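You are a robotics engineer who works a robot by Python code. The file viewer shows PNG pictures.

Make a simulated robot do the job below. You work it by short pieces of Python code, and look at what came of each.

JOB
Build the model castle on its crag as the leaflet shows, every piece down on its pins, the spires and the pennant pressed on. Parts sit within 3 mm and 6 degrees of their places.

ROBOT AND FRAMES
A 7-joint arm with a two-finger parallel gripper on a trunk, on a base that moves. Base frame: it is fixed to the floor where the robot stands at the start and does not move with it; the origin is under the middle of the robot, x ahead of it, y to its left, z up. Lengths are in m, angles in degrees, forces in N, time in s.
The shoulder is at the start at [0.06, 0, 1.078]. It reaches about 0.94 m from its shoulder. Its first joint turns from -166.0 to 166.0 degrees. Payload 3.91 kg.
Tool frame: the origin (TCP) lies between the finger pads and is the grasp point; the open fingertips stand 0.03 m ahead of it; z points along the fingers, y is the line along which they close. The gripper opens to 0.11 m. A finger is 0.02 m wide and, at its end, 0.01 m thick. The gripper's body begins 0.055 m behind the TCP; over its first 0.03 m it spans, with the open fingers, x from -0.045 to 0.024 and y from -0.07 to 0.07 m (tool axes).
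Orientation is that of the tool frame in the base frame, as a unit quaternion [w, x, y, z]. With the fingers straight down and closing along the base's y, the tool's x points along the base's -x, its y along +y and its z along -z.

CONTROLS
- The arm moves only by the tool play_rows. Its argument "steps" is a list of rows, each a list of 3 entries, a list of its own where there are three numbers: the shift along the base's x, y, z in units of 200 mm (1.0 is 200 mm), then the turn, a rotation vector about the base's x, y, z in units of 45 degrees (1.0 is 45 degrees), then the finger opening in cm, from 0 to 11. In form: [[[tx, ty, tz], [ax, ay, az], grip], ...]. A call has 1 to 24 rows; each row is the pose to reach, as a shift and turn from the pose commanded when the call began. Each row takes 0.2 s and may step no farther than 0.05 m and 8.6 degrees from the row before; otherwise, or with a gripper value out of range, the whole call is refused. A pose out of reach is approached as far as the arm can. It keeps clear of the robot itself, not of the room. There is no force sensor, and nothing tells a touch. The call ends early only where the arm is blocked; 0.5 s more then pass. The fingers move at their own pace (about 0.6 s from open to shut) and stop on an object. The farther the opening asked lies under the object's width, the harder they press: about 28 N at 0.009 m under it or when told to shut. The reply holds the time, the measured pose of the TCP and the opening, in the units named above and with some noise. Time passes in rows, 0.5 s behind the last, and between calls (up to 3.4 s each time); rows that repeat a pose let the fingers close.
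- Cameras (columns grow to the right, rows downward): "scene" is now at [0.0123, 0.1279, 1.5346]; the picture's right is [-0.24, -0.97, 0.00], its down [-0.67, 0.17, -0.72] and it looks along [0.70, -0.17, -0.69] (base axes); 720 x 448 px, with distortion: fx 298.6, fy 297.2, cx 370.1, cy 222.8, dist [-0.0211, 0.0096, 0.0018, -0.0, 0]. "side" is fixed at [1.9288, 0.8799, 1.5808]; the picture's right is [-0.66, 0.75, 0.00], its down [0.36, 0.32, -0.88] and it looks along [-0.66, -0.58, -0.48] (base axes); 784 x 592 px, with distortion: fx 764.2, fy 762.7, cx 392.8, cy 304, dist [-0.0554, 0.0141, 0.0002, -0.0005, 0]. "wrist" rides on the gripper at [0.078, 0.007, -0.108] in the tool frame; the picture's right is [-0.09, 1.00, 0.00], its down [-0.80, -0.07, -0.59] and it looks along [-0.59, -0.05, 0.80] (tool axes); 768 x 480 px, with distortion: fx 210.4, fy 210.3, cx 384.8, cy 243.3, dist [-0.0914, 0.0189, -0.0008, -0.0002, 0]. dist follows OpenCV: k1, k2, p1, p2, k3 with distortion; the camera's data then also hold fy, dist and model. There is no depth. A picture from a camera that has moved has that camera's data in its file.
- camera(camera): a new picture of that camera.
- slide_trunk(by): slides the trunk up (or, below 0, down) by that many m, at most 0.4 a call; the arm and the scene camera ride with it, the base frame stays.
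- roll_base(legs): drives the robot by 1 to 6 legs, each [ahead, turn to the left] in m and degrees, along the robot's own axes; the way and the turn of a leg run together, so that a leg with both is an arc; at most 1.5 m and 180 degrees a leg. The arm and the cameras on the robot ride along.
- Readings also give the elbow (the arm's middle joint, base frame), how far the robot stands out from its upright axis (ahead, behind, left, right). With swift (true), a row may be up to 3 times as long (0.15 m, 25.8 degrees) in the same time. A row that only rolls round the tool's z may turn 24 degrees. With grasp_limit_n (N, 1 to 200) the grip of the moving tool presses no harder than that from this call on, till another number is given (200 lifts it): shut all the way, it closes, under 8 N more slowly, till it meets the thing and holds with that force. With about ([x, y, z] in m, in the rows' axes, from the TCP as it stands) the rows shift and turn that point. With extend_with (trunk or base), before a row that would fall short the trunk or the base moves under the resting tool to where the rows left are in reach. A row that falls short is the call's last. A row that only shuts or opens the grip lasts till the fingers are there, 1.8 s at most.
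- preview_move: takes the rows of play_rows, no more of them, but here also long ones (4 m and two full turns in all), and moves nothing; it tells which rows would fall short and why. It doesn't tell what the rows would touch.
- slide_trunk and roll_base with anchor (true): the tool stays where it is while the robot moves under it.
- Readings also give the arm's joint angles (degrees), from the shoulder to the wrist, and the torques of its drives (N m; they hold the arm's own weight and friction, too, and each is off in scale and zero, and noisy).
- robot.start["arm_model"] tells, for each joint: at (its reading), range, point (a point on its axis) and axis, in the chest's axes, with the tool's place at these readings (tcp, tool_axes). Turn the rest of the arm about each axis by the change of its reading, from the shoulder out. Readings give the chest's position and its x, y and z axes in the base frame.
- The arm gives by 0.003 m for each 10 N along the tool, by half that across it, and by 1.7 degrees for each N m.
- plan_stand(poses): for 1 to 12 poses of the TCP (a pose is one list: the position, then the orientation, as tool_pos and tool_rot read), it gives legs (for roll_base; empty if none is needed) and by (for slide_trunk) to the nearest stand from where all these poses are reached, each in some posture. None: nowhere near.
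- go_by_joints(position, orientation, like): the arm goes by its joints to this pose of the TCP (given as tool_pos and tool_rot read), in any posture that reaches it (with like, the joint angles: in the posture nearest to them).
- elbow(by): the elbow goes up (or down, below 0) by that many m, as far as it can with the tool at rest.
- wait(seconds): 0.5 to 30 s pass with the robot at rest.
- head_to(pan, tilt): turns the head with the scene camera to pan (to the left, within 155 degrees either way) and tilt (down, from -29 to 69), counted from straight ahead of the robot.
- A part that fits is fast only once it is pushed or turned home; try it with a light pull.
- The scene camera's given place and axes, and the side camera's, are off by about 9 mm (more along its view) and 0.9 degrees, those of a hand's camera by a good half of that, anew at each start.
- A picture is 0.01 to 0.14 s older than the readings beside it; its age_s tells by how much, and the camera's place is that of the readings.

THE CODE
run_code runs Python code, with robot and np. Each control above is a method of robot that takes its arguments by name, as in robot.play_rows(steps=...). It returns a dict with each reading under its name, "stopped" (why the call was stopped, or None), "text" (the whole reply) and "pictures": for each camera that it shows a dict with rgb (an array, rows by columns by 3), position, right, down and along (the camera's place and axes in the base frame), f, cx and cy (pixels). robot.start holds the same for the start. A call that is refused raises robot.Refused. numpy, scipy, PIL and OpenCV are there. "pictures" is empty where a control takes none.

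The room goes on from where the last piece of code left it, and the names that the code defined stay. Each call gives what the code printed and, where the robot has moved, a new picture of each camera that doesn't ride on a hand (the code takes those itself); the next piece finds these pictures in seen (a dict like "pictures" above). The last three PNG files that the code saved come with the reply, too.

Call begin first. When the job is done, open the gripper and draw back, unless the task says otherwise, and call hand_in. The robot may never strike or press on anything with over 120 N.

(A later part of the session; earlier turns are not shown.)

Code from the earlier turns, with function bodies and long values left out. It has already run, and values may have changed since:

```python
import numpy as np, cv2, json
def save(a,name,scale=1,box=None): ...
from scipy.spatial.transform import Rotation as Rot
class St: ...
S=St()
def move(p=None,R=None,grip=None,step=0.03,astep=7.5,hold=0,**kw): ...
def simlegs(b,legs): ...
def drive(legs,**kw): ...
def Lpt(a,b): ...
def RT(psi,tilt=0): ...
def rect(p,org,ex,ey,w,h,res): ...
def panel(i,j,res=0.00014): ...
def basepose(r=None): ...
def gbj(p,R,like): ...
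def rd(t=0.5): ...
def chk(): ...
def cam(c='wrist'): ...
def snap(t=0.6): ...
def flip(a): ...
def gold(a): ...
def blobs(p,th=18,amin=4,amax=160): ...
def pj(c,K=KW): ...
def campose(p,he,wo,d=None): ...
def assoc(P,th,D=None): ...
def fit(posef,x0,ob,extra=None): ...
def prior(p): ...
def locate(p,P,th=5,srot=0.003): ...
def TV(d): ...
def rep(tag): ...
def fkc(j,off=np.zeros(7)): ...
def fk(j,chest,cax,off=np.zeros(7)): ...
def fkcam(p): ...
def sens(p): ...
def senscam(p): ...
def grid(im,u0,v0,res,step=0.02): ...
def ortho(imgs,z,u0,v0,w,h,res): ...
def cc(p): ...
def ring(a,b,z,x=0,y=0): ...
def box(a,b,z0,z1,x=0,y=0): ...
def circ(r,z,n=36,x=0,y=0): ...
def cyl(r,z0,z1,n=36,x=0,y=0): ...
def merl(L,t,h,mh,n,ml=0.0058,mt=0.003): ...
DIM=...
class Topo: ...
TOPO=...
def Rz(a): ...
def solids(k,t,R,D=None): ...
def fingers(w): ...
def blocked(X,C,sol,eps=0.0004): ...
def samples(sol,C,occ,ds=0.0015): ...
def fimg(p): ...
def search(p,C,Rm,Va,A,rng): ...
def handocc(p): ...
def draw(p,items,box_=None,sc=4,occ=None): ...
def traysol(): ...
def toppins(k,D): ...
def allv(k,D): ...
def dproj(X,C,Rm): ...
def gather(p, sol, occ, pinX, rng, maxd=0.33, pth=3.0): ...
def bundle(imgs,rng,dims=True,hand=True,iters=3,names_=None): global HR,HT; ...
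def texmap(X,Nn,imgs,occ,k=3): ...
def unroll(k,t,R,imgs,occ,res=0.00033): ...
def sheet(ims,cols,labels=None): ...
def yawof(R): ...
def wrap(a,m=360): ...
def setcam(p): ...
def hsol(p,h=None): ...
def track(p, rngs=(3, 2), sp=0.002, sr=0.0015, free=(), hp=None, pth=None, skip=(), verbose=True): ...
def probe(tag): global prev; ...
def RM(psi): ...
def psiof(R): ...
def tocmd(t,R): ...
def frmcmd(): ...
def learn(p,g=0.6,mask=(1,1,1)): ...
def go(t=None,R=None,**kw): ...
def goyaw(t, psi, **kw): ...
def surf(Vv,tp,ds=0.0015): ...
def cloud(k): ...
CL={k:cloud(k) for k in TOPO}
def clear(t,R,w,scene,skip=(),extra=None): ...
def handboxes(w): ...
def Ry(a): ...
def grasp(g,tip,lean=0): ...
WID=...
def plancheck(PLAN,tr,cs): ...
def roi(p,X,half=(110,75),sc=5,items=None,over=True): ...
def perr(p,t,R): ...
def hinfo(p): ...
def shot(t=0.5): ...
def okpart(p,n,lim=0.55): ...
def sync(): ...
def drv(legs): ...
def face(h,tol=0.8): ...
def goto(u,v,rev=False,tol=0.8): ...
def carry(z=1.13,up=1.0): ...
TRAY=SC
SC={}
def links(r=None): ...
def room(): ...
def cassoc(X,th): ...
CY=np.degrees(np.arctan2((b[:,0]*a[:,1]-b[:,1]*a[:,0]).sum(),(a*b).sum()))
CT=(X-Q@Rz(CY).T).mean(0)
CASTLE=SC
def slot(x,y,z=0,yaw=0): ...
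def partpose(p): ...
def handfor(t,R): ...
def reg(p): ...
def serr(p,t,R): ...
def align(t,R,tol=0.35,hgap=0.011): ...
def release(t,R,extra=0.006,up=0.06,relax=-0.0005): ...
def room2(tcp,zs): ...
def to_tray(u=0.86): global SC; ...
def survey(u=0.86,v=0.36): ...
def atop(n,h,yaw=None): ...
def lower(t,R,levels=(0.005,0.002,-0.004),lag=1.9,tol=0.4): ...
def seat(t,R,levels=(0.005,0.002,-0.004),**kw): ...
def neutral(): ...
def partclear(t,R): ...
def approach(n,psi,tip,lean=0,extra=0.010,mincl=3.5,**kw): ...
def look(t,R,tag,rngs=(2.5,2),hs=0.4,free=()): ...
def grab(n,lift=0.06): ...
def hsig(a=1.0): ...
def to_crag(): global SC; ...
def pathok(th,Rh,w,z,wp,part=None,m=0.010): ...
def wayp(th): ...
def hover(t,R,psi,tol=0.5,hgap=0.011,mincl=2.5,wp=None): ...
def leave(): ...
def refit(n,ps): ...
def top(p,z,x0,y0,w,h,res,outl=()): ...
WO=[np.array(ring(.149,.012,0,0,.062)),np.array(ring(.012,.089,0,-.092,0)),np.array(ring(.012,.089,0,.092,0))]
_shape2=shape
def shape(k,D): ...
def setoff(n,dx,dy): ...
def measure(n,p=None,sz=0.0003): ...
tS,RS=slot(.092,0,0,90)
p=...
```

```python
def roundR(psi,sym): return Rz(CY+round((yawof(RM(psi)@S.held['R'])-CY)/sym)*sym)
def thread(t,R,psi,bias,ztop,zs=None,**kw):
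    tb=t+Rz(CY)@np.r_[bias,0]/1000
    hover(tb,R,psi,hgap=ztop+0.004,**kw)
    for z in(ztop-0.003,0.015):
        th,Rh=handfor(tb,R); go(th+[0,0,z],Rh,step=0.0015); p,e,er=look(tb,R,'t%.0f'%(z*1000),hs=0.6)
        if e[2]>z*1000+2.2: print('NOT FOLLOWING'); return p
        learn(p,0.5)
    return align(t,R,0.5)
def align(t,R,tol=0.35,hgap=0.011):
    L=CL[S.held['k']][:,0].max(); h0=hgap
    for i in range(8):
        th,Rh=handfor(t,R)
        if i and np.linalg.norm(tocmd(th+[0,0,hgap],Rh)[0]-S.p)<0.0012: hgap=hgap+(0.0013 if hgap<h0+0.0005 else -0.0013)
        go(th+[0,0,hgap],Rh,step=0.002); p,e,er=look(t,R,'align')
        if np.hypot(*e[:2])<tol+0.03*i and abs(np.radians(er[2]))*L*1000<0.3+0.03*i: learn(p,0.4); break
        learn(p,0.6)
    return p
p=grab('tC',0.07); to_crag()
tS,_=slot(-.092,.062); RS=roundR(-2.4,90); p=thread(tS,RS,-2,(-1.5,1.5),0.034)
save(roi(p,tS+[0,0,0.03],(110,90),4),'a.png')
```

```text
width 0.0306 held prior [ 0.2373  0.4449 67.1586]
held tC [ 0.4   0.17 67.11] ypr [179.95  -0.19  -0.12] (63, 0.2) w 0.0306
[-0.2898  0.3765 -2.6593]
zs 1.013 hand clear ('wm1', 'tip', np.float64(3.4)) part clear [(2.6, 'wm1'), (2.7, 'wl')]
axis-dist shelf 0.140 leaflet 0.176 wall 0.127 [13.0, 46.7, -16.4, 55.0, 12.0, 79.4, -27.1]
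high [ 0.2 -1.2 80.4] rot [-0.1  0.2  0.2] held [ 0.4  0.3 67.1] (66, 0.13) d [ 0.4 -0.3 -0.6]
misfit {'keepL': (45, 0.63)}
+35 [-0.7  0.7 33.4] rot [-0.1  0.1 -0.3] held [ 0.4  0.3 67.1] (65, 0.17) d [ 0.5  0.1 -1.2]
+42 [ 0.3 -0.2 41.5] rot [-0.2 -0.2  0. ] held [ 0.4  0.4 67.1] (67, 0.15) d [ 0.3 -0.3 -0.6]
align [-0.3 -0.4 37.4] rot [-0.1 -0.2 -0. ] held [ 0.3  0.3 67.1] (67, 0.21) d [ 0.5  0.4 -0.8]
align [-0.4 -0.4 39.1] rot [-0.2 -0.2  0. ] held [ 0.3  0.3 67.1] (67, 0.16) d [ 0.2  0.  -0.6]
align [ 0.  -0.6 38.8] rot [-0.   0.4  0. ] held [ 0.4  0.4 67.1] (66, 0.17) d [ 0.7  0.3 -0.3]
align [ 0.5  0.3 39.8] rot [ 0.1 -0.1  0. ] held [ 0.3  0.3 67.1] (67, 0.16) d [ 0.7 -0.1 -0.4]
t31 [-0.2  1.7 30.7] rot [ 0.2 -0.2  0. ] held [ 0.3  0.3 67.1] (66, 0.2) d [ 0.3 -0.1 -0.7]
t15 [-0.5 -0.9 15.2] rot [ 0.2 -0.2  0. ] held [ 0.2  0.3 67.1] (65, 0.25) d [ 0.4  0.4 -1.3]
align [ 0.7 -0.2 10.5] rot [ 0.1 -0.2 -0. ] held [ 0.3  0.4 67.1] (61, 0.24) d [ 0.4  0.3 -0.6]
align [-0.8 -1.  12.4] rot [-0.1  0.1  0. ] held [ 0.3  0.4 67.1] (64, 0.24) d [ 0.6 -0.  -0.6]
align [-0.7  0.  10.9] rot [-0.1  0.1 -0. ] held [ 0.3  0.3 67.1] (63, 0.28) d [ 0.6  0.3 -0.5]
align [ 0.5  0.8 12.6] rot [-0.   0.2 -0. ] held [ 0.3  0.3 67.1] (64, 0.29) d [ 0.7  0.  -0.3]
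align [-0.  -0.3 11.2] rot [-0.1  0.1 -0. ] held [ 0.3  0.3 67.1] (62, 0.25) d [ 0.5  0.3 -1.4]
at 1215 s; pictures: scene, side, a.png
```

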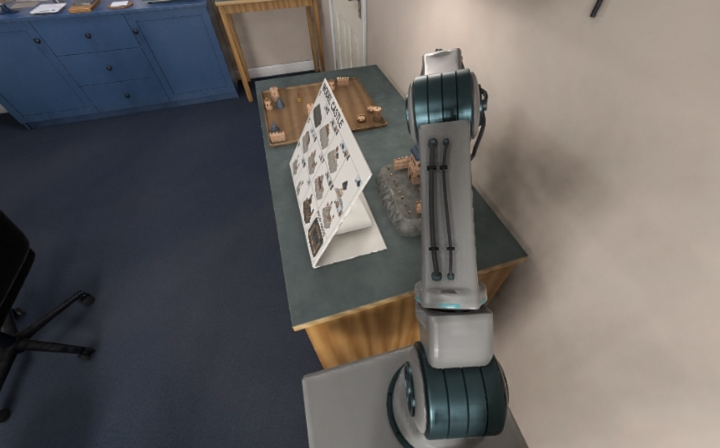

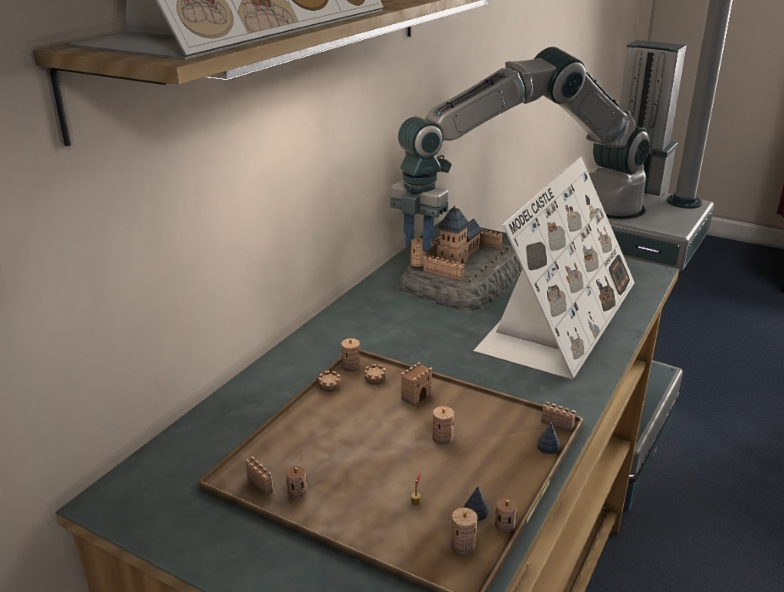

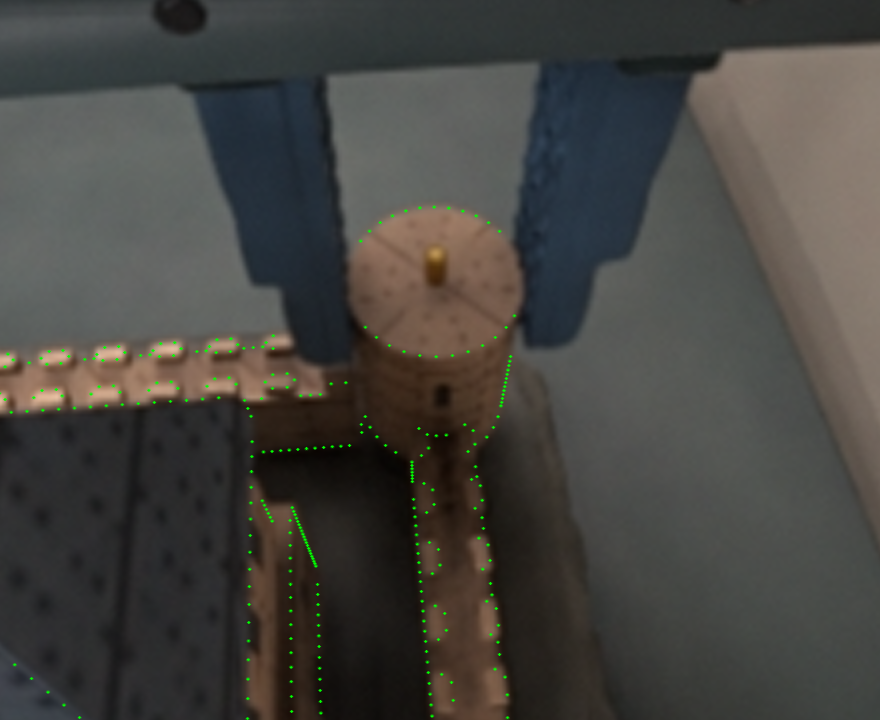

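```python
def hover(t,R,psi,tol=0.6,hgap=0.011,mincl=2.5,wp=None):
    th,Rh=handfor(t,R); assert abs(wrap(psiof(Rh)-psi))<20,(psiof(Rh),psi); h=S.held; w=WID[h['k']]; wp=wp or wayp(th)
    part=CL[h['k']][::4]@h['R'].T+h['t']; zs=th[2]+max(0.04,hgap+0.02)
    while not pathok(th,Rh,w,zs,wp,part,0.012): zs+=0.008
    cl=min((clear(th+[0,0,dz],Rh,w+0.005,SC)[0] for dz in np.arange(0,zs-th[2],0.008)),key=lambda c:c[2]); print('zs %.3f'%zs,'hand clear',cl,'part clear',partclear(t+[0,0,0.012],R)); assert cl[2]>mincl
    goyaw([0.06,0.23,1.05],psi); go([*wp,zs],Rh,step=0.02)
    go([th[0],th[1],zs],Rh,step=0.015); print(room(),S.r['joint angles'])
    p,e,er=look(t,R,'high',(5,3,2),0.6); reg(p); learn(p,0.8); bad={k:v for k,v in p['q'].items() if v[1]>0.7 and v[0]>25}
    if bad: print('misfit',bad)
    for dz,step in((0.075,0.012),(0.035,0.006),(hgap+0.005,0.004)):
        if th[2]+dz<zs-0.012 and dz>hgap+0.004:
            th,Rh=handfor(t,R); go(th+[0,0,dz],Rh,step=step); p,e,er=look(t,R,'+%d'%(dz*1000)); learn(p,0.7)
    return align(t,R,tol,hgap)
p=seat(tS,RS,levels=(0.005,0.002,-0.003),up=0.05); q=cam('side'); save(q['rgb'][190:320,390:540],'b.png',4)
```

```text
z5.0 [ 0.3 -0.7  5.8] rot [-0.1 -0.2  0. ] held [ 0.3  0.4 67.1] (61, 0.23) d [ 0.5  0.2 -0.5]
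z2.0 [-0.  -0.5  2.2] rot [ 0.2 -0.2  0. ] held [ 0.3  0.4 67.1] (62, 0.22) d [ 0.8  0.2 -0.5]
z1.4 [0.  0.5 1.6] rot [ 0.1 -0.2 -0. ] held [ 0.3  0.3 67.1] (64, 0.29) d [ 0.8 -0.  -0.3]
z2.6 [-0.4  0.5  3. ] rot [0.2 0.2 0. ] held [ 0.3  0.3 67.1] (65, 0.32) d [ 0.3 -0.2 -0.1]
z1.4 [-0.1  0.4  1.4] rot [ 0.1 -0.   0. ] held [ 0.4  0.3 67.1] (66, 0.26) d [ 0.5  0.2 -0.5]
z-3.0 [ 0.   0.4 -0.7] rot [ 0.  -0.1  0. ] held [ 0.4  0.4 67.1] (62, 0.26) d [ 0.6  0.6 -0.6]
    tq [-0.11, -20.14, -1.96, -6.45, -0.08, 0.22, 0.07]
placed tC [-0.13  0.66 -0.05] [-0.01  0.01 -0.  ] (102, 0.16) sd [0.29 0.19 0.29]
at 1228 s; pictures: scene, side, a.png, b.png
```

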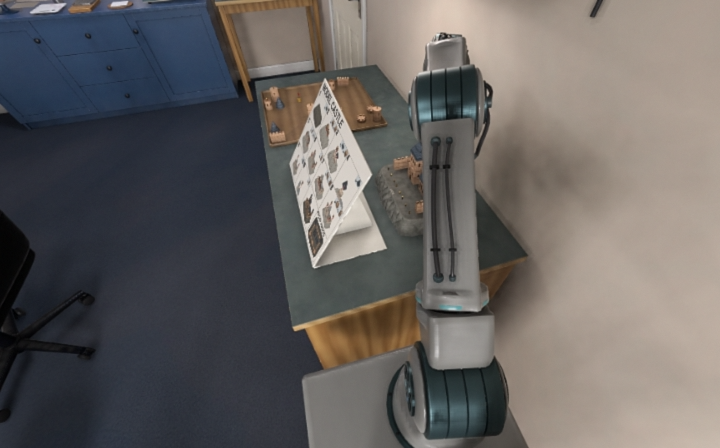

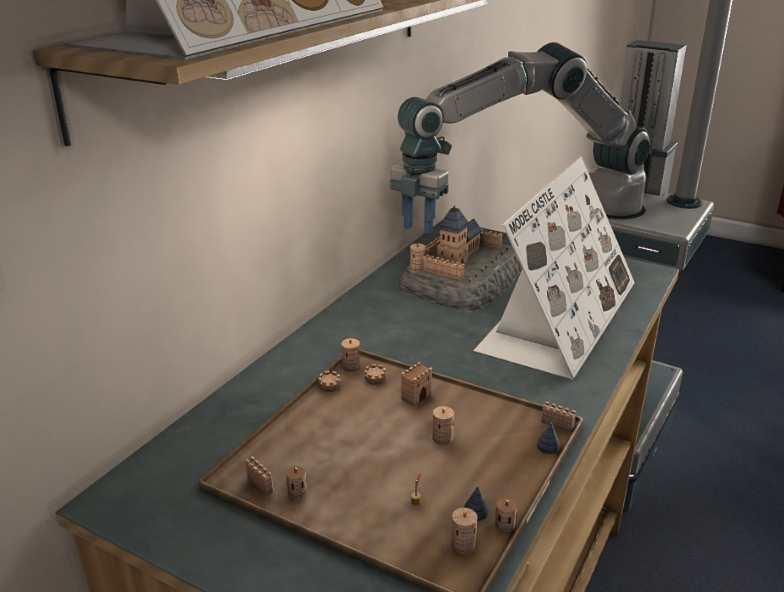

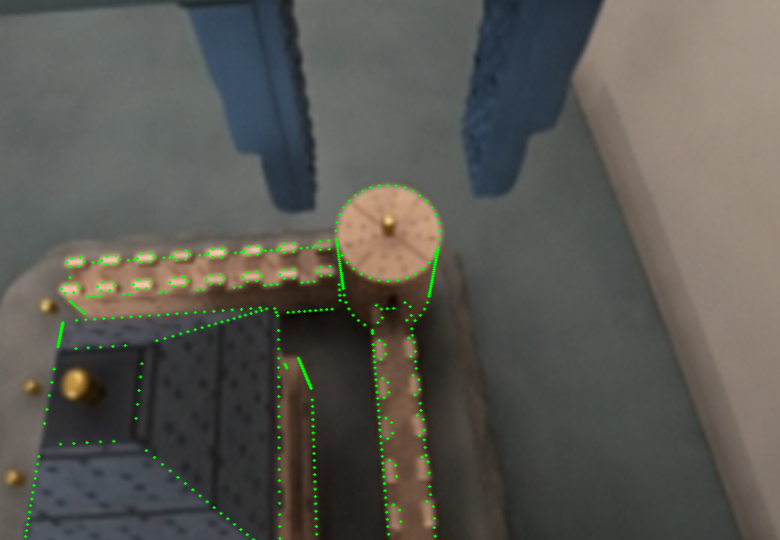

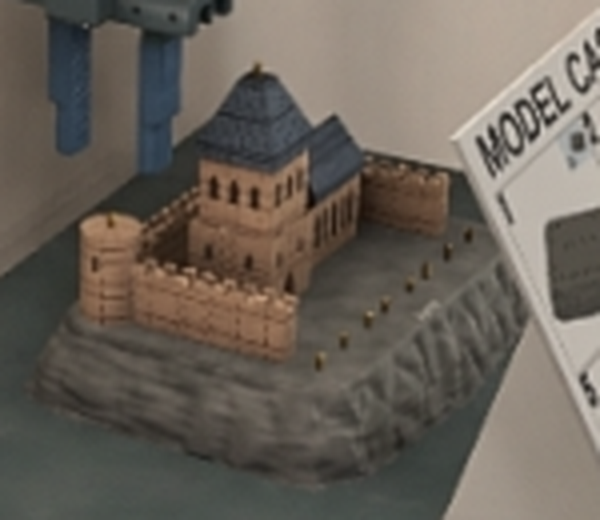

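```python
def fetch(n,u,psi,tip,sv=None,**kw):
    to_tray(u); neutral(); t=SC[n]['t']; survey(*(sv or (float(np.clip(t[0],0.75,0.98)),float(np.clip(t[1]+0.02,0.25,0.46)))))
    p=approach(n,psi,tip,**kw); a=roi(p,p['tcp']-[0,0,0.04],(80,60),3); p=grab(n,0.07); b=roi(p,p['tcp']-[0,0,0.04],(80,60),3); save(np.hstack([a,b]),'b.png'); to_crag()
fetch('tB',0.84,-85,(0,0,.0375))
tS,_=slot(-.092,-.062); RS=roundR(-2.4,90); p=thread(tS,RS,-2,(0,-1.5),0.034)
save(roi(p,tS+[0,0,0.03],(110,90),3),'c.png')
```

```text
[[-0.158, 0.983, 63.029], [0.84, 0.966, -1.16]] [  0.8366   0.8795 -91.334 ]
  trk d [0.56 0.22 0.58] [-0.01 -0.01 -0.02] n 634 med 0.24
misfit {}
clear [('gate', 'fing', np.float64(68.8)), ('flag', 'fing', np.float64(88.5))] part [0.8087 0.3968 0.8256] 5.0 (106, 0.14)
above [ 2.002  -0.4678 25.9385] [-0.0828  0.1415  0.1311] (108, 0.17)
at [-0.09  0.17 -0.53] [-0.11 -0.2  -0.16] (109, 0.21)
width 0.0308 held prior [-0.0286 -0.1423 66.9712]
held tB [ 0.12 -0.04 66.96] ypr [90.16  0.18  0.35] (62, 0.12) w 0.0308
[-0.3007  0.3783 -2.0734]
zs 0.991 hand clear ('wm1', 'tip', np.float64(3.2)) part clear [(3.7, 'wm1'), (44.0, 'keepL')]
axis-dist shelf 0.165 leaflet 0.131 wall 0.253 [4.6, 41.8, -10.2, 66.8, 7.4, 71.7, -14.3]
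high [ 1.2 -2.1 58.4] rot [-0.1  0.1  0.3] held [ 0.2  0.1 67. ] (65, 0.19) d [0.6 0.2 0.2]
misfit {'keepL': (108, 0.75)}
+43 [-1.4 -0.2 43.2] rot [-0.1 -0.  -0.2] held [ 0.2  0.2 66.9] (66, 0.2) d [ 0.4  0.5 -0.3]
align [ 0.2  0.5 38.2] rot [-0.1 -0.  -0.2] held [ 0.2  0.2 66.9] (66, 0.21) d [0.4 0.2 0.1]
t31 [ 0.4  0.3 30.3] rot [-0.2 -0.1 -0.2] held [ 0.2  0.2 66.9] (66, 0.22) d [0.1 0.3 0. ]
t15 [ 0.   0.1 15.6] rot [-0.2 -0.2  0.2] held [ 0.2  0.4 66.9] (67, 0.29) d [ 0.5  0.1 -0.3]
align [ 0.2  1.  11.3] rot [ 0.3 -0.3  0.2] held [ 0.2  0.4 67. ] (67, 0.29) d [ 0.2 -0.   0.2]
align [ 0.8 -0.8 13.1] rot [-0.2 -0.2 -0.2] held [ 0.2  0.4 67. ] (67, 0.3) d [ 0.2 -0.1  0.4]
align [-0.5 -0.5 10.8] rot [-0.1  0.3  0.3] held [ 0.2  0.4 67. ] (67, 0.31) d [ 0.6  0.7 -0.3]
align [-0.4  0.6 11. ] rot [ 0.4  0.2 -0.2] held [ 0.2  0.5 67. ] (67, 0.3) d [0.2 0.1 0.4]
align [-0.4  0.2 10.7] rot [-0.2 -0.3 -0.3] held [ 0.2  0.5 67. ] (67, 0.28) d [-0.1  0.5 -0.1]
at 1320 s; pictures: scene, side, b.png, c.png
```

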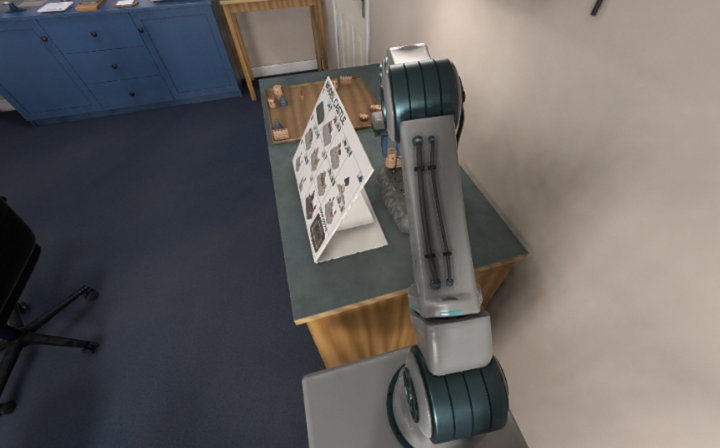

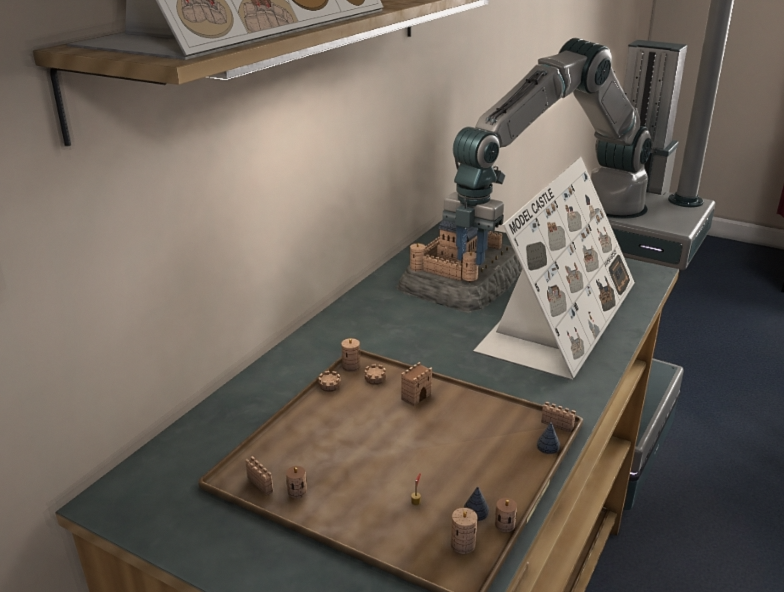

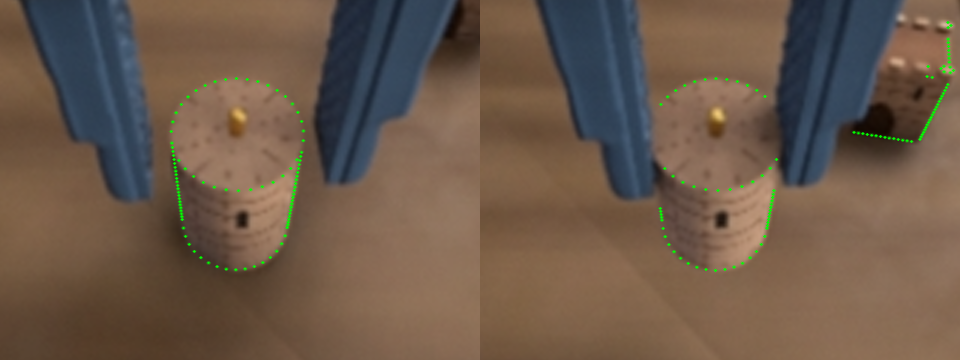

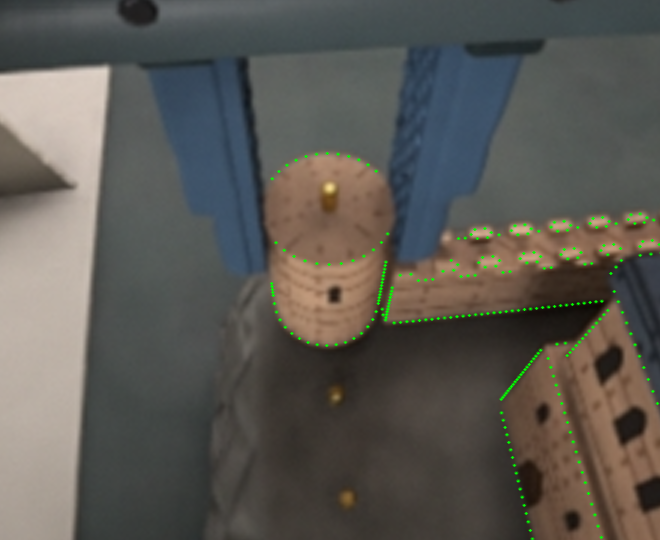

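```python
def seat(t,R,levels=(0.005,0.002,-0.004),**kw):
    if lower(t,R,levels): p=release(t,R,**kw)
    else: p=S.last
    save(roi(p,t+[0,0,0.02],(130,90),3),'a.png')
    if S.held is not None: raise RuntimeError('not seated')
    return p
p=seat(tS,RS,levels=(0.005,0.002,-0.003),up=0.05)
fetch('tA',0.80,-84,(0,0,.0375))
tS,_=slot(.092,.062); RS=roundR(-2.4,90); p=thread(tS,RS,-2,(1.5,1.5),0.034)
save(roi(p,tS+[0,0,0.03],(130,90),3),'c.png')
```

```text
z5.0 [0.1 0.1 4.9] rot [-0.1  0.   0.1] held [ 0.2  0.5 67. ] (67, 0.29) d [ 0.1  0.  -0.5]
z2.0 [ 0.2 -0.2  1.7] rot [-0.2  0.2  0.1] held [ 0.2  0.5 67. ] (67, 0.28) d [-0.1  0.4 -0.3]
z-3.0 [ 0.2 -0.3  0. ] rot [0.1 0.  0.2] held [ 0.2  0.4 67. ] (67, 0.26) d [0.3 0.1 0.4]
    tq [0.27, -17.75, -1.36, -4.72, -0.38, 0.77, 0.0]
placed tB [-0.24 -0.2  -0.05] [-0.01 -0.02 -0.  ] (112, 0.26) sd [0.25 0.17 0.29]
[[-0.166, 0.965, 62.113], [0.802, 0.979, 1.141]] [  0.8021   0.8781 -89.9507]
  trk d [ 0.67 -0.03  0.69] [ 0.02 -0.01  0.03] n 383 med 0.52
misfit {'tA': (58, 0.54), 'gate': (130, 0.61)}
clear [('rim', 'tip', np.float64(26.4)), ('cA', 'tip', np.float64(26.7))] part [0.7083 0.1653 0.8255] 6.5 (112, 0.22)
above [ 0.3366 -0.4213 27.7239] [-0.0921 -0.2062  0.159 ] (105, 0.17)
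at [ 0.48 -0.7   0.92] [0.02 0.29 0.12] (92, 0.2)
at [ 0.8   0.31 -0.57] [0.03 0.31 0.1 ] (94, 0.19)
at [-0.41  0.61  0.43] [-0.07 -0.21  0.1 ] (97, 0.16)
width 0.0304 held prior [-0.546   0.0965 67.9295]
held tA [-0.62  0.09 67.93] ypr [90.4   0.2   0.08] (62, 0.21) w 0.0304
[-0.2925  0.3692 -2.4973]
zs 0.992 hand clear ('wm2', 'tip', np.float64(4.4)) part clear [(3.3, 'wm2'), (3.9, 'wl')]
axis-dist shelf 0.117 leaflet 0.245 wall 0.130 [13.9, 20.9, -18.0, 102.5, 7.7, 57.8, -34.5]
high [ 2.   2.5 60.2] rot [ 0.   0.  -0.1] held [-0.5  0.1 67.9] (66, 0.24) d [-1.8 -1.1  2.8]
+43 [-0.1 -1.3 41.6] rot [ 0.  -0.1 -0. ] held [-0.4  0.1 67.9] (65, 0.32) d [ 0.1  1.  -1. ]
align [-0.4 -1.4 37.4] rot [-0.  -0.1 -0. ] held [-0.4  0.1 67.9] (64, 0.45) d [ 0.7  1.1 -1.4]
align [ 0.8 -0.5 39.2] rot [ 0.  -0.2  0. ] held [-0.4  0.1 67.9] (65, 0.27) d [ 0.3  0.4 -1.1]
align [-0.1  0.6 39.3] rot [ 0.  -0.2 -0. ] held [-0.3  0.1 67.9] (65, 0.25) d [-0.8  0.3 -0. ]
t31 [ 0.4  0.6 32.4] rot [ 0.  -0.4 -0.1] held [-0.3  0.1 67.8] (65, 0.3) d [-0.2 -0.1  0.5]
t15 [-0.4 -0.5 14.3] rot [ 0.1 -0.  -0. ] held [-0.2  0.2 67.8] (67, 0.17) d [ 0.3  0.4 -1.3]
align [-1.  -0.7 10.5] rot [ 0.1 -0.  -0. ] held [-0.2  0.2 67.8] (65, 0.18) d [ 0.   0.7 -1.7]
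align [ 0.2 -0.1 12.9] rot [-0.4  0.1 -0. ] held [-0.3  0.1 67.8] (65, 0.15) d [-0.4  0.5 -1.3]
at 1424 s; pictures: scene, side, a.png, b.png, c.png
```

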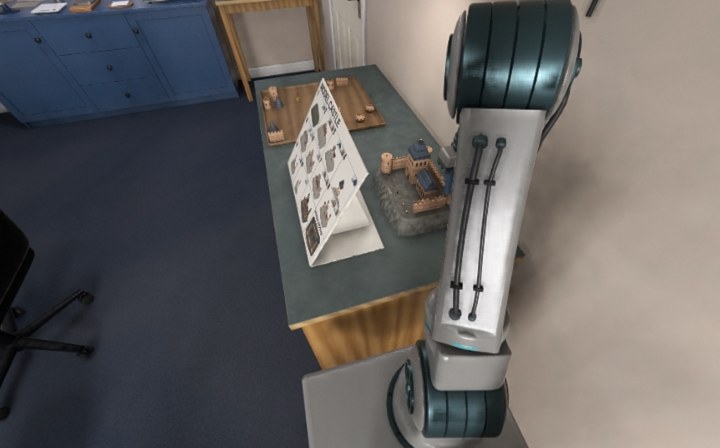

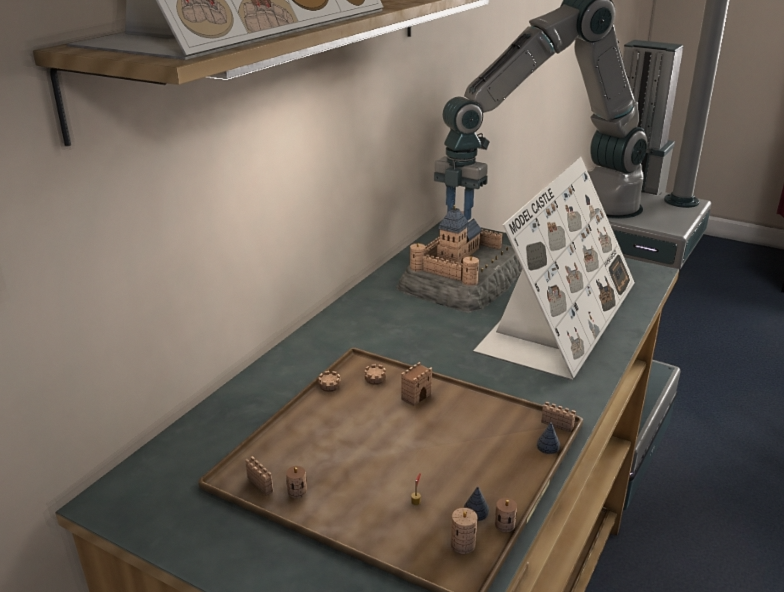

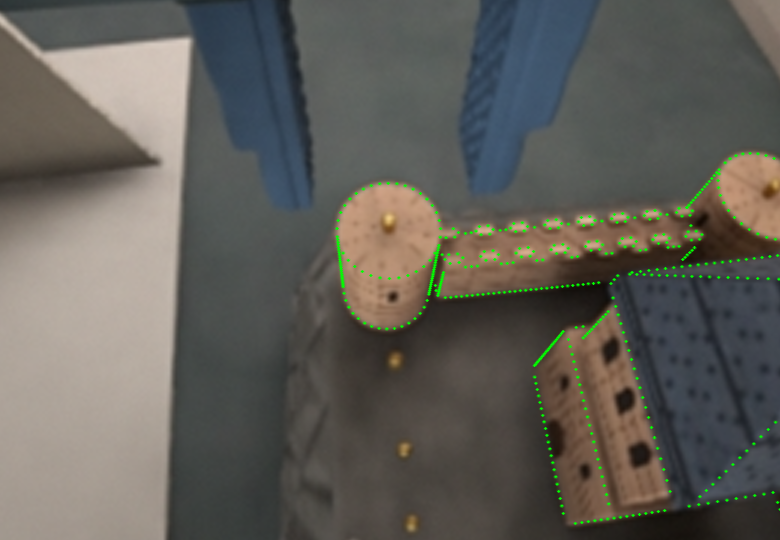

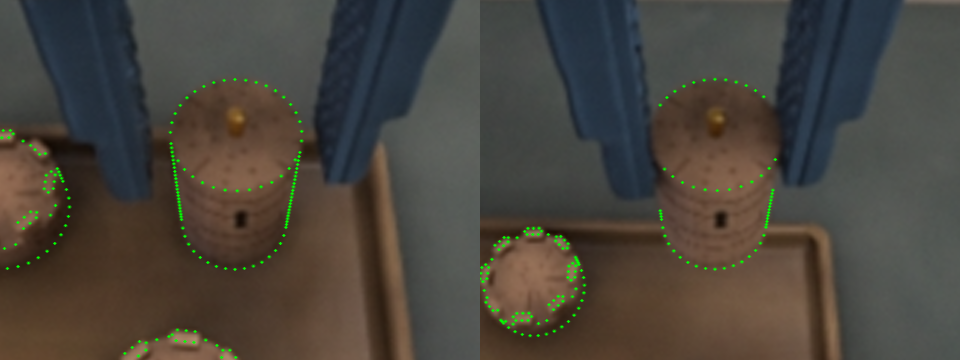

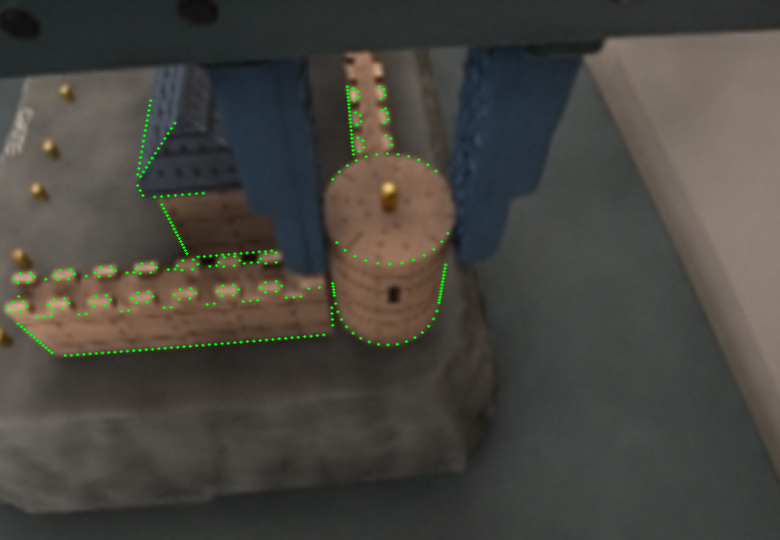

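```python
def look(t,R,tag,rngs=(2.5,2),hs=0.4,free=()):
    p=track(shot(),rngs,sp=0.001,sr=0.0012,hp=hsig(hs),verbose=False,free=free); e,er=serr(p,t,R); S.last=p
    if tag!='high': S.d=S.d+0.25*p['dx'][:3]; S.te=S.te+0.25*p['dx'][:3]
    print(tag,e.round(1),'rot',er.round(1),'held',(S.held['t']*1000).round(1),p['q'].get('held'),'d',(p['dx'][:3]*1000).round(1)); return p,e,er
def reg(p):
    s0=Rz(S.a)@p['t0']+S.d; S.d=S.d+(p['tcp']-s0)*0.5
print(S.d,S.te)
p=seat(tS,RS,levels=(0.005,0.002,-0.003),up=0.05); print(S.d)
fetch('tD',0.93,-98,(0,0,.0375))
tS,_=slot(.092,-.062); RS=roundR(-2.4,90); p=thread(tS,RS,-2,(0,-1.5),0.034)
save(roi(p,tS+[0,0,0.03],(130,90),3),'c.png')
```

```text
[-0.0012 -0.0016  0.0019] [-0.0003 -0.0009  0.0006]
z5.0 [ 0.4 -0.1  4.9] rot [-0.3  0.  -0.1] held [-0.2  0.1 67.8] (65, 0.18) d [-0.1  0.8 -1.1]
z2.0 [0.6 0.1 1.9] rot [ 0.2 -0.  -0. ] held [-0.2  0.1 67.8] (65, 0.15) d [-0.   0.4 -0.8]
z1.4 [-0.   0.7  1.7] rot [ 0.2 -0.  -0.1] held [-0.3  0.1 67.8] (65, 0.16) d [-0.   0.3 -0.4]
z2.6 [-0.1  0.2  2.3] rot [-0.2 -0.1 -0. ] held [-0.3  0.1 67.8] (65, 0.14) d [-0.2 -0.  -0.9]
z-3.0 [-0.3 -0.1 -0.2] rot [-0.2  0.1  0. ] held [-0.3  0.1 67.8] (65, 0.2) d [ 0.4 -0.1 -0.4]
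    tq [0.32, -12.59, -1.24, -4.69, -0.14, 0.27, 0.04]
placed tA [-0.86 -0.14  0.01] [ 0.03 -0.02 -0.  ] (110, 0.17) sd [0.27 0.2  0.29]
[-0.0012 -0.0013  0.001 ]
[[-0.169, 0.979, 63.677], [0.924, 0.962, -1.649]] [  0.9244   0.8762 -89.7922]
  trk d [-0.46  0.31  0.18] [-0.    0.01  0.03] n 218 med 0.19
misfit {}
clear [('uB', 'tip', np.float64(22.8)), ('sA', 'tip', np.float64(24.7))] part [0.9928 0.5188 0.8256] 82.5 (108, 0.15)
above [ 0.8448  0.355  26.1533] [-0.0203 -0.0616  0.1151] (110, 0.13)
at [0.18 0.27 0.17] [ 0.05  0.29 -0.23] (99, 0.29)
width 0.031 held prior [-0.312   0.2052 67.668 ]
held tD [-0.38  0.33 67.67] ypr [-179.27   -0.01   -0.2 ] (65, 0.17) w 0.031
[-0.2914  0.369  -3.1172]
zs 0.991 hand clear ('wm2', 'tip', np.float64(4.1)) part clear [(3.0, 'wm2'), (45.5, 'roof')]
axis-dist shelf 0.144 leaflet 0.124 wall 0.260 [2.6, 14.7, -11.1, 111.2, 3.4, 54.5, -15.6]
high [-1.3 -0.6 56.5] rot [-0.2 -0.   0.2] held [-0.4  0.5 67.7] (65, 0.26) d [ 0.3  0.8 -0.7]
+43 [ 2.1 -0.2 44.6] rot [ 0.1 -0.1 -0.1] held [-0.3  0.5 67.7] (67, 0.2) d [0.2 0.4 0.3]
align [ 0.5  0.5 37.1] rot [ 0.1 -0.2 -0.1] held [-0.3  0.5 67.7] (66, 0.2) d [0.2 0.6 0.3]
align [ 0.2 -0.3 39.5] rot [ 0.1 -0.1 -0.2] held [-0.3  0.5 67.7] (65, 0.23) d [0.  0.5 0.3]
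t31 [ 0.  -0.6 32.1] rot [ 0.1 -0.2 -0.1] held [-0.3  0.4 67.7] (64, 0.22) d [-0.1  0.3  0.1]
t15 [-0.5 -0.3 15.3] rot [ 0.2  0.2 -0.1] held [-0.3  0.6 67.7] (68, 0.22) d [ 0.2 -0.2  0.2]
align [ 1.5  0.7 11. ] rot [ 0.2  0.2 -0.1] held [-0.2  0.4 67.7] (68, 0.19) d [-0.2 -0.4  0.2]
align [ 0.3  0.6 12.2] rot [-0.2 -0.   0.2] held [-0.1  0.4 67.7] (67, 0.16) d [ 0.1 -0.2 -0.6]
align [-0.1 -0.5 10.9] rot [-0.2 -0.1  0.3] held [-0.3  0.5 67.7] (66, 0.24) d [ 0.1 -0.1  0.4]
at 1524 s; pictures: scene, side, a.png, b.png, c.png
```

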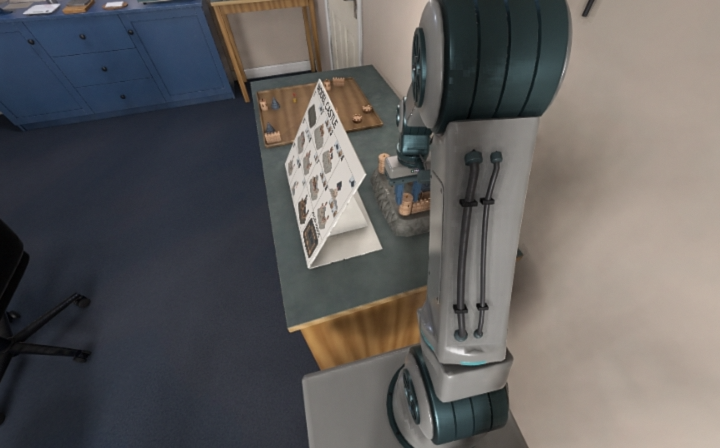

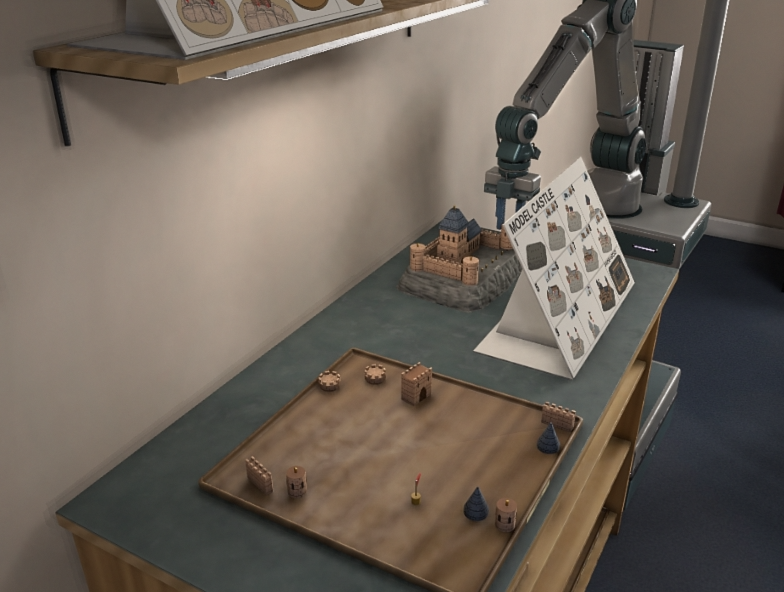

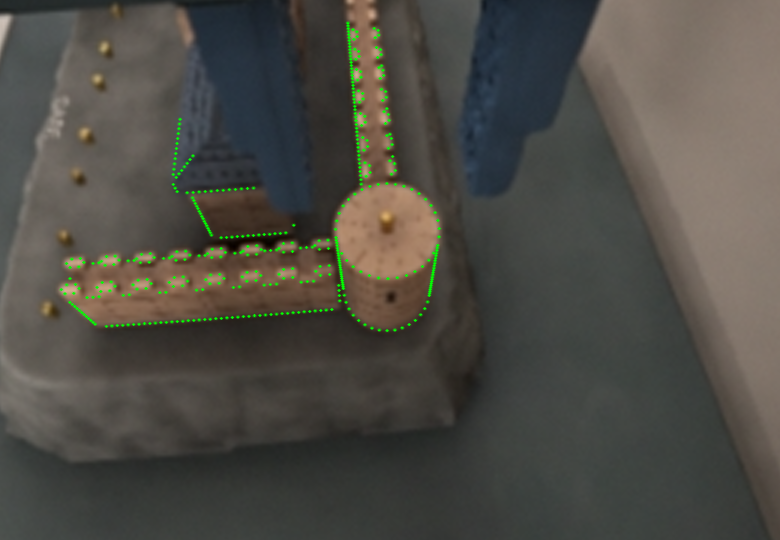

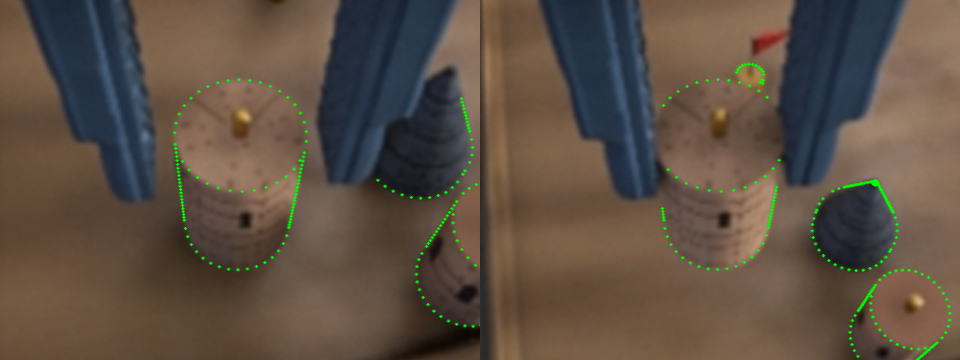

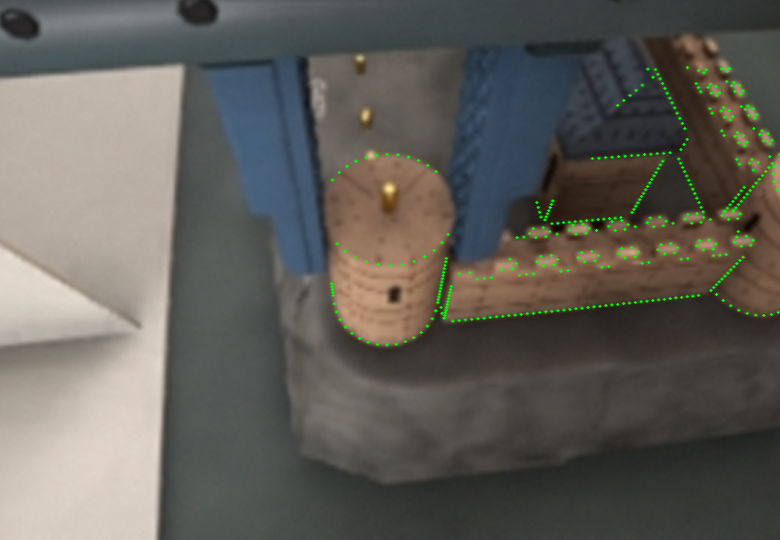

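```python
tS,_=slot(.0923,-.062)
p=seat(tS,RS,levels=(0.005,0.002,-0.003),up=0.05)
cs={n:dict(k=o['k'],t=Rz(CY).T@(o['t']-CT),R=Rz(CY).T@o['R']) for n,o in CASTLE.items()}
PLAN3=[('ws1',(-.0498,-.062,0,0),0,(.006,0,.018),-22,180),('ws2',(.0498,-.062,0,0),0,(0,0,.017),0,180),('gate',(0,-.062,0,0),0,(.006,0,.030),16,180)]
plancheck(PLAN3,TRAY,cs)
to_tray(0.93); neutral(); survey(0.99,0.26)
p=approach('ws1',-109,(.006,0,.018),lean=-22); print(room(),S.r['joint angles'])
save(roi(p,p['tcp']-[0,0,0.03],(110,90),3),'b.png')
```

```text
z5.0 [0.5 0.4 4.7] rot [-0.2 -0.1  0.3] held [-0.2  0.4 67.7] (68, 0.23) d [-0.4 -0.5 -0.3]
z2.0 [ 0.1 -0.5  2.3] rot [-0.  -0.3 -0.2] held [-0.3  0.6 67.7] (67, 0.25) d [-0.4 -0.3 -0. ]
z1.4 [0. 0. 2.] rot [-0.1 -0.2 -0.2] held [-0.3  0.7 67.8] (68, 0.29) d [-0.3 -0.2 -0.2]
z-3.0 [-0.2  0.   0.8] rot [-0.1  0.1  0.3] held [-0.2  0.7 67.8] (68, 0.34) d [ 0.3  0.4 -0. ]
    tq [-0.14, -10.33, -0.37, -4.92, -0.07, -0.52, 0.03]
placed tD [-0.85  0.01 -0.  ] [-0.04 -0.04 -0.  ] (109, 0.21) sd [0.26 0.22 0.29]
ws1 castle [('pyr', 'body', np.float64(2.9))] tray [(-109, ('rim', 'tip', np.float64(18.1))), (71, ('rim', 'tip', np.float64(18.8)))]
ws2 castle [('tD', 'tip', np.float64(17.2))] tray [(-92, ('rim', 'tip', np.float64(5.2))), (88, ('rim', 'tip', np.float64(5.2)))]
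gate castle [('pyr', 'body', np.float64(10.8))] tray [(-11, ('cB', 'tip', np.float64(42.0))), (-191, ('cB', 'tip', np.float64(40.8)))]
[[-0.168, 0.968, 62.971], [0.935, 0.979, 0.946]] [  0.9313   0.8774 -91.3104]
  trk d [ 0.71 -0.5  -1.17] [ 0. -0.  0.] n 211 med 0.15
misfit {'flag': (4, 0.92)}
clear [('rim', 'tip', np.float64(18.5)), ('uA', 'tip', np.float64(20.5))] part [1.0321 0.2156 0.8256] 71.18 (112, 0.09)
above [ 2.3679  1.4439 22.4598] [-0.2472 -0.1609  0.0141] (120, 0.47)
Traceback (most recent call last):
  File "code72", line 8, in <module>
    p=approach('ws1',-109,(.006,0,.018),lean=-22); print(room(),S.r['joint angles'])
  File "code57", line 27, in approach
    return _approach(n,psi,tip,lean,extra,**kw)
  File "code33", line 22, in approach
    go(t+[0,0,0.003],R,step=0.005); p=track(shot(),verbose=False); learn(p); okpart(p,n,lim)
                                                                             ~~~~~~^^^^^^^^^
  File "code33", line 7, in okpart
    save(roi(p,SC[n]['t']+[0,0,.02]),'a.png'); raise RuntimeError('part %s does not fit: %s'%(n,q))
                                               ^^^^^^^^^^^^^^^^^^^^^^^^^^^^^^^^^^^^^^^^^^^^^^^^^^^^
RuntimeError: part ws1 does not fit: (138, 0.77)
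at 1574 s; pictures: scene, side, a.png
```

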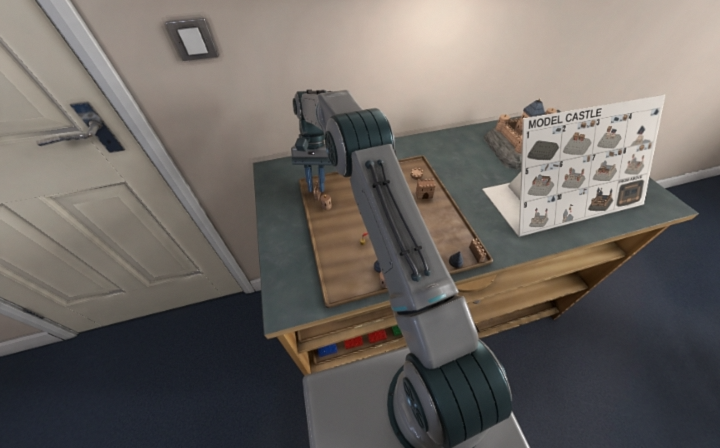

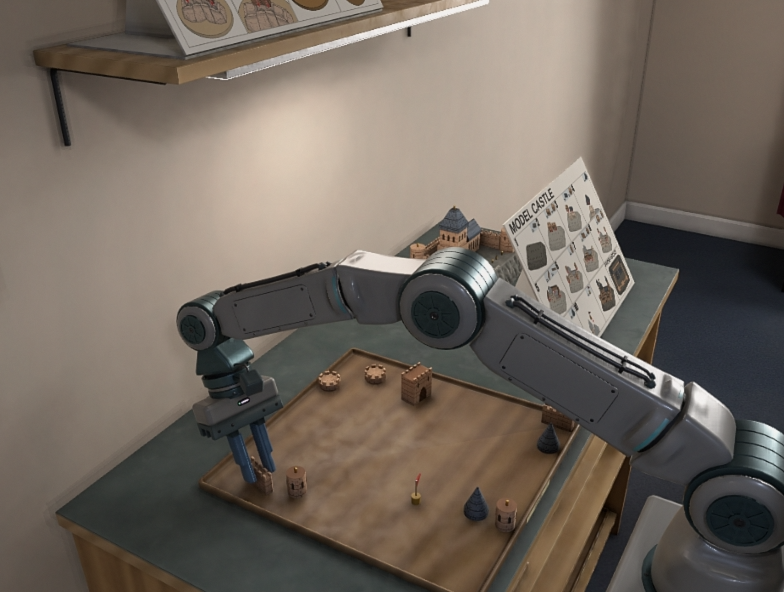

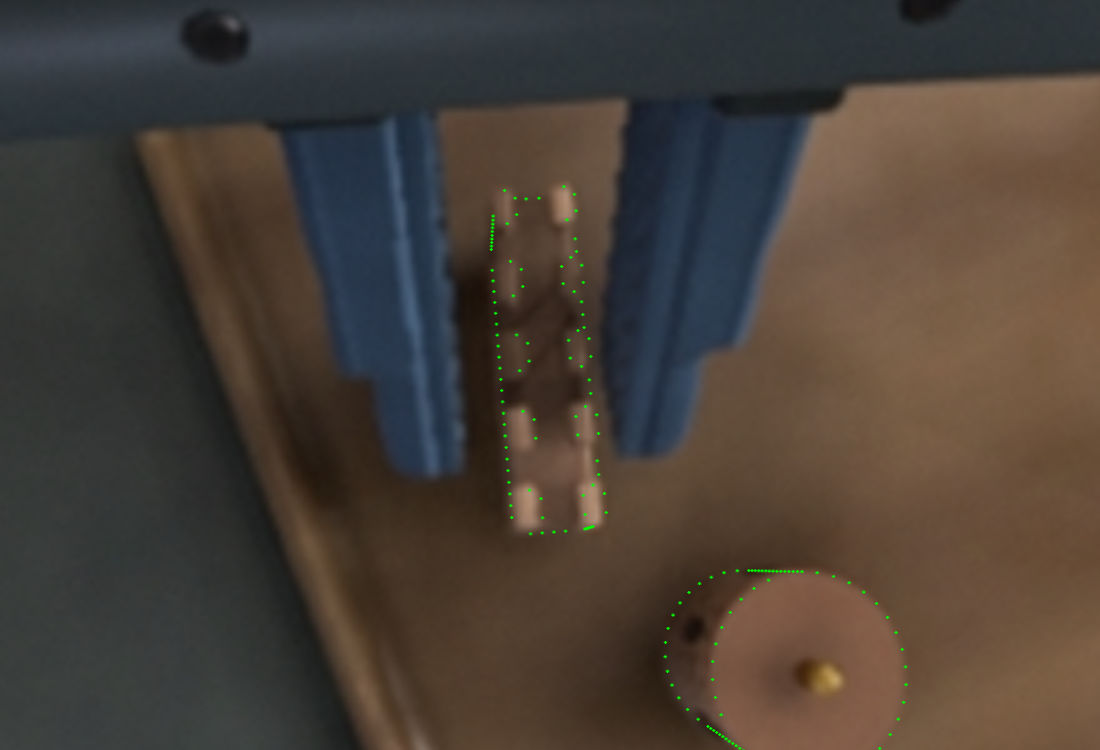

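```python
t,R=frmcmd(); go(t+[0,0,0.045],step=0.005)
out=[]
for lean in(-24,-28,-32,-36):
    for x0 in(0.004,0.008,0.012):
        for z0_ in(0.016,0.019,0.022):
            t,R=grasp(0,(x0,0,z0_),lean); c=min((clear(t+[-.0498,-.062,dz],R,0.017,cs)[0] for dz in(0,0.01,0.03)),key=lambda c:c[2]); out.append((c[2],lean,x0,z0_,c[:2]))
for o_ in sorted(out,reverse=True)[:10]: print(o_)
```

```text
(np.float64(9.0), -32, 0.012, 0.022, ('tB', 'fing'))
(np.float64(8.5), -28, 0.008, 0.022, ('tB', 'fing'))
(np.float64(7.8), -24, 0.004, 0.022, ('tB', 'fing'))
(np.float64(7.5), -32, 0.012, 0.019, ('tB', 'fing'))
(np.float64(7.2), -28, 0.008, 0.019, ('tB', 'fing'))
(np.float64(6.8), -28, 0.012, 0.022, ('pyr', 'body'))
(np.float64(6.7), -24, 0.004, 0.019, ('tB', 'fing'))
(np.float64(6.0), -32, 0.012, 0.016, ('tB', 'fing'))
(np.float64(6.0), -36, 0.012, 0.022, ('tB', 'fing'))
(np.float64(5.9), -28, 0.008, 0.016, ('tB', 'fing'))
at 1576 s; pictures: scene, side
```

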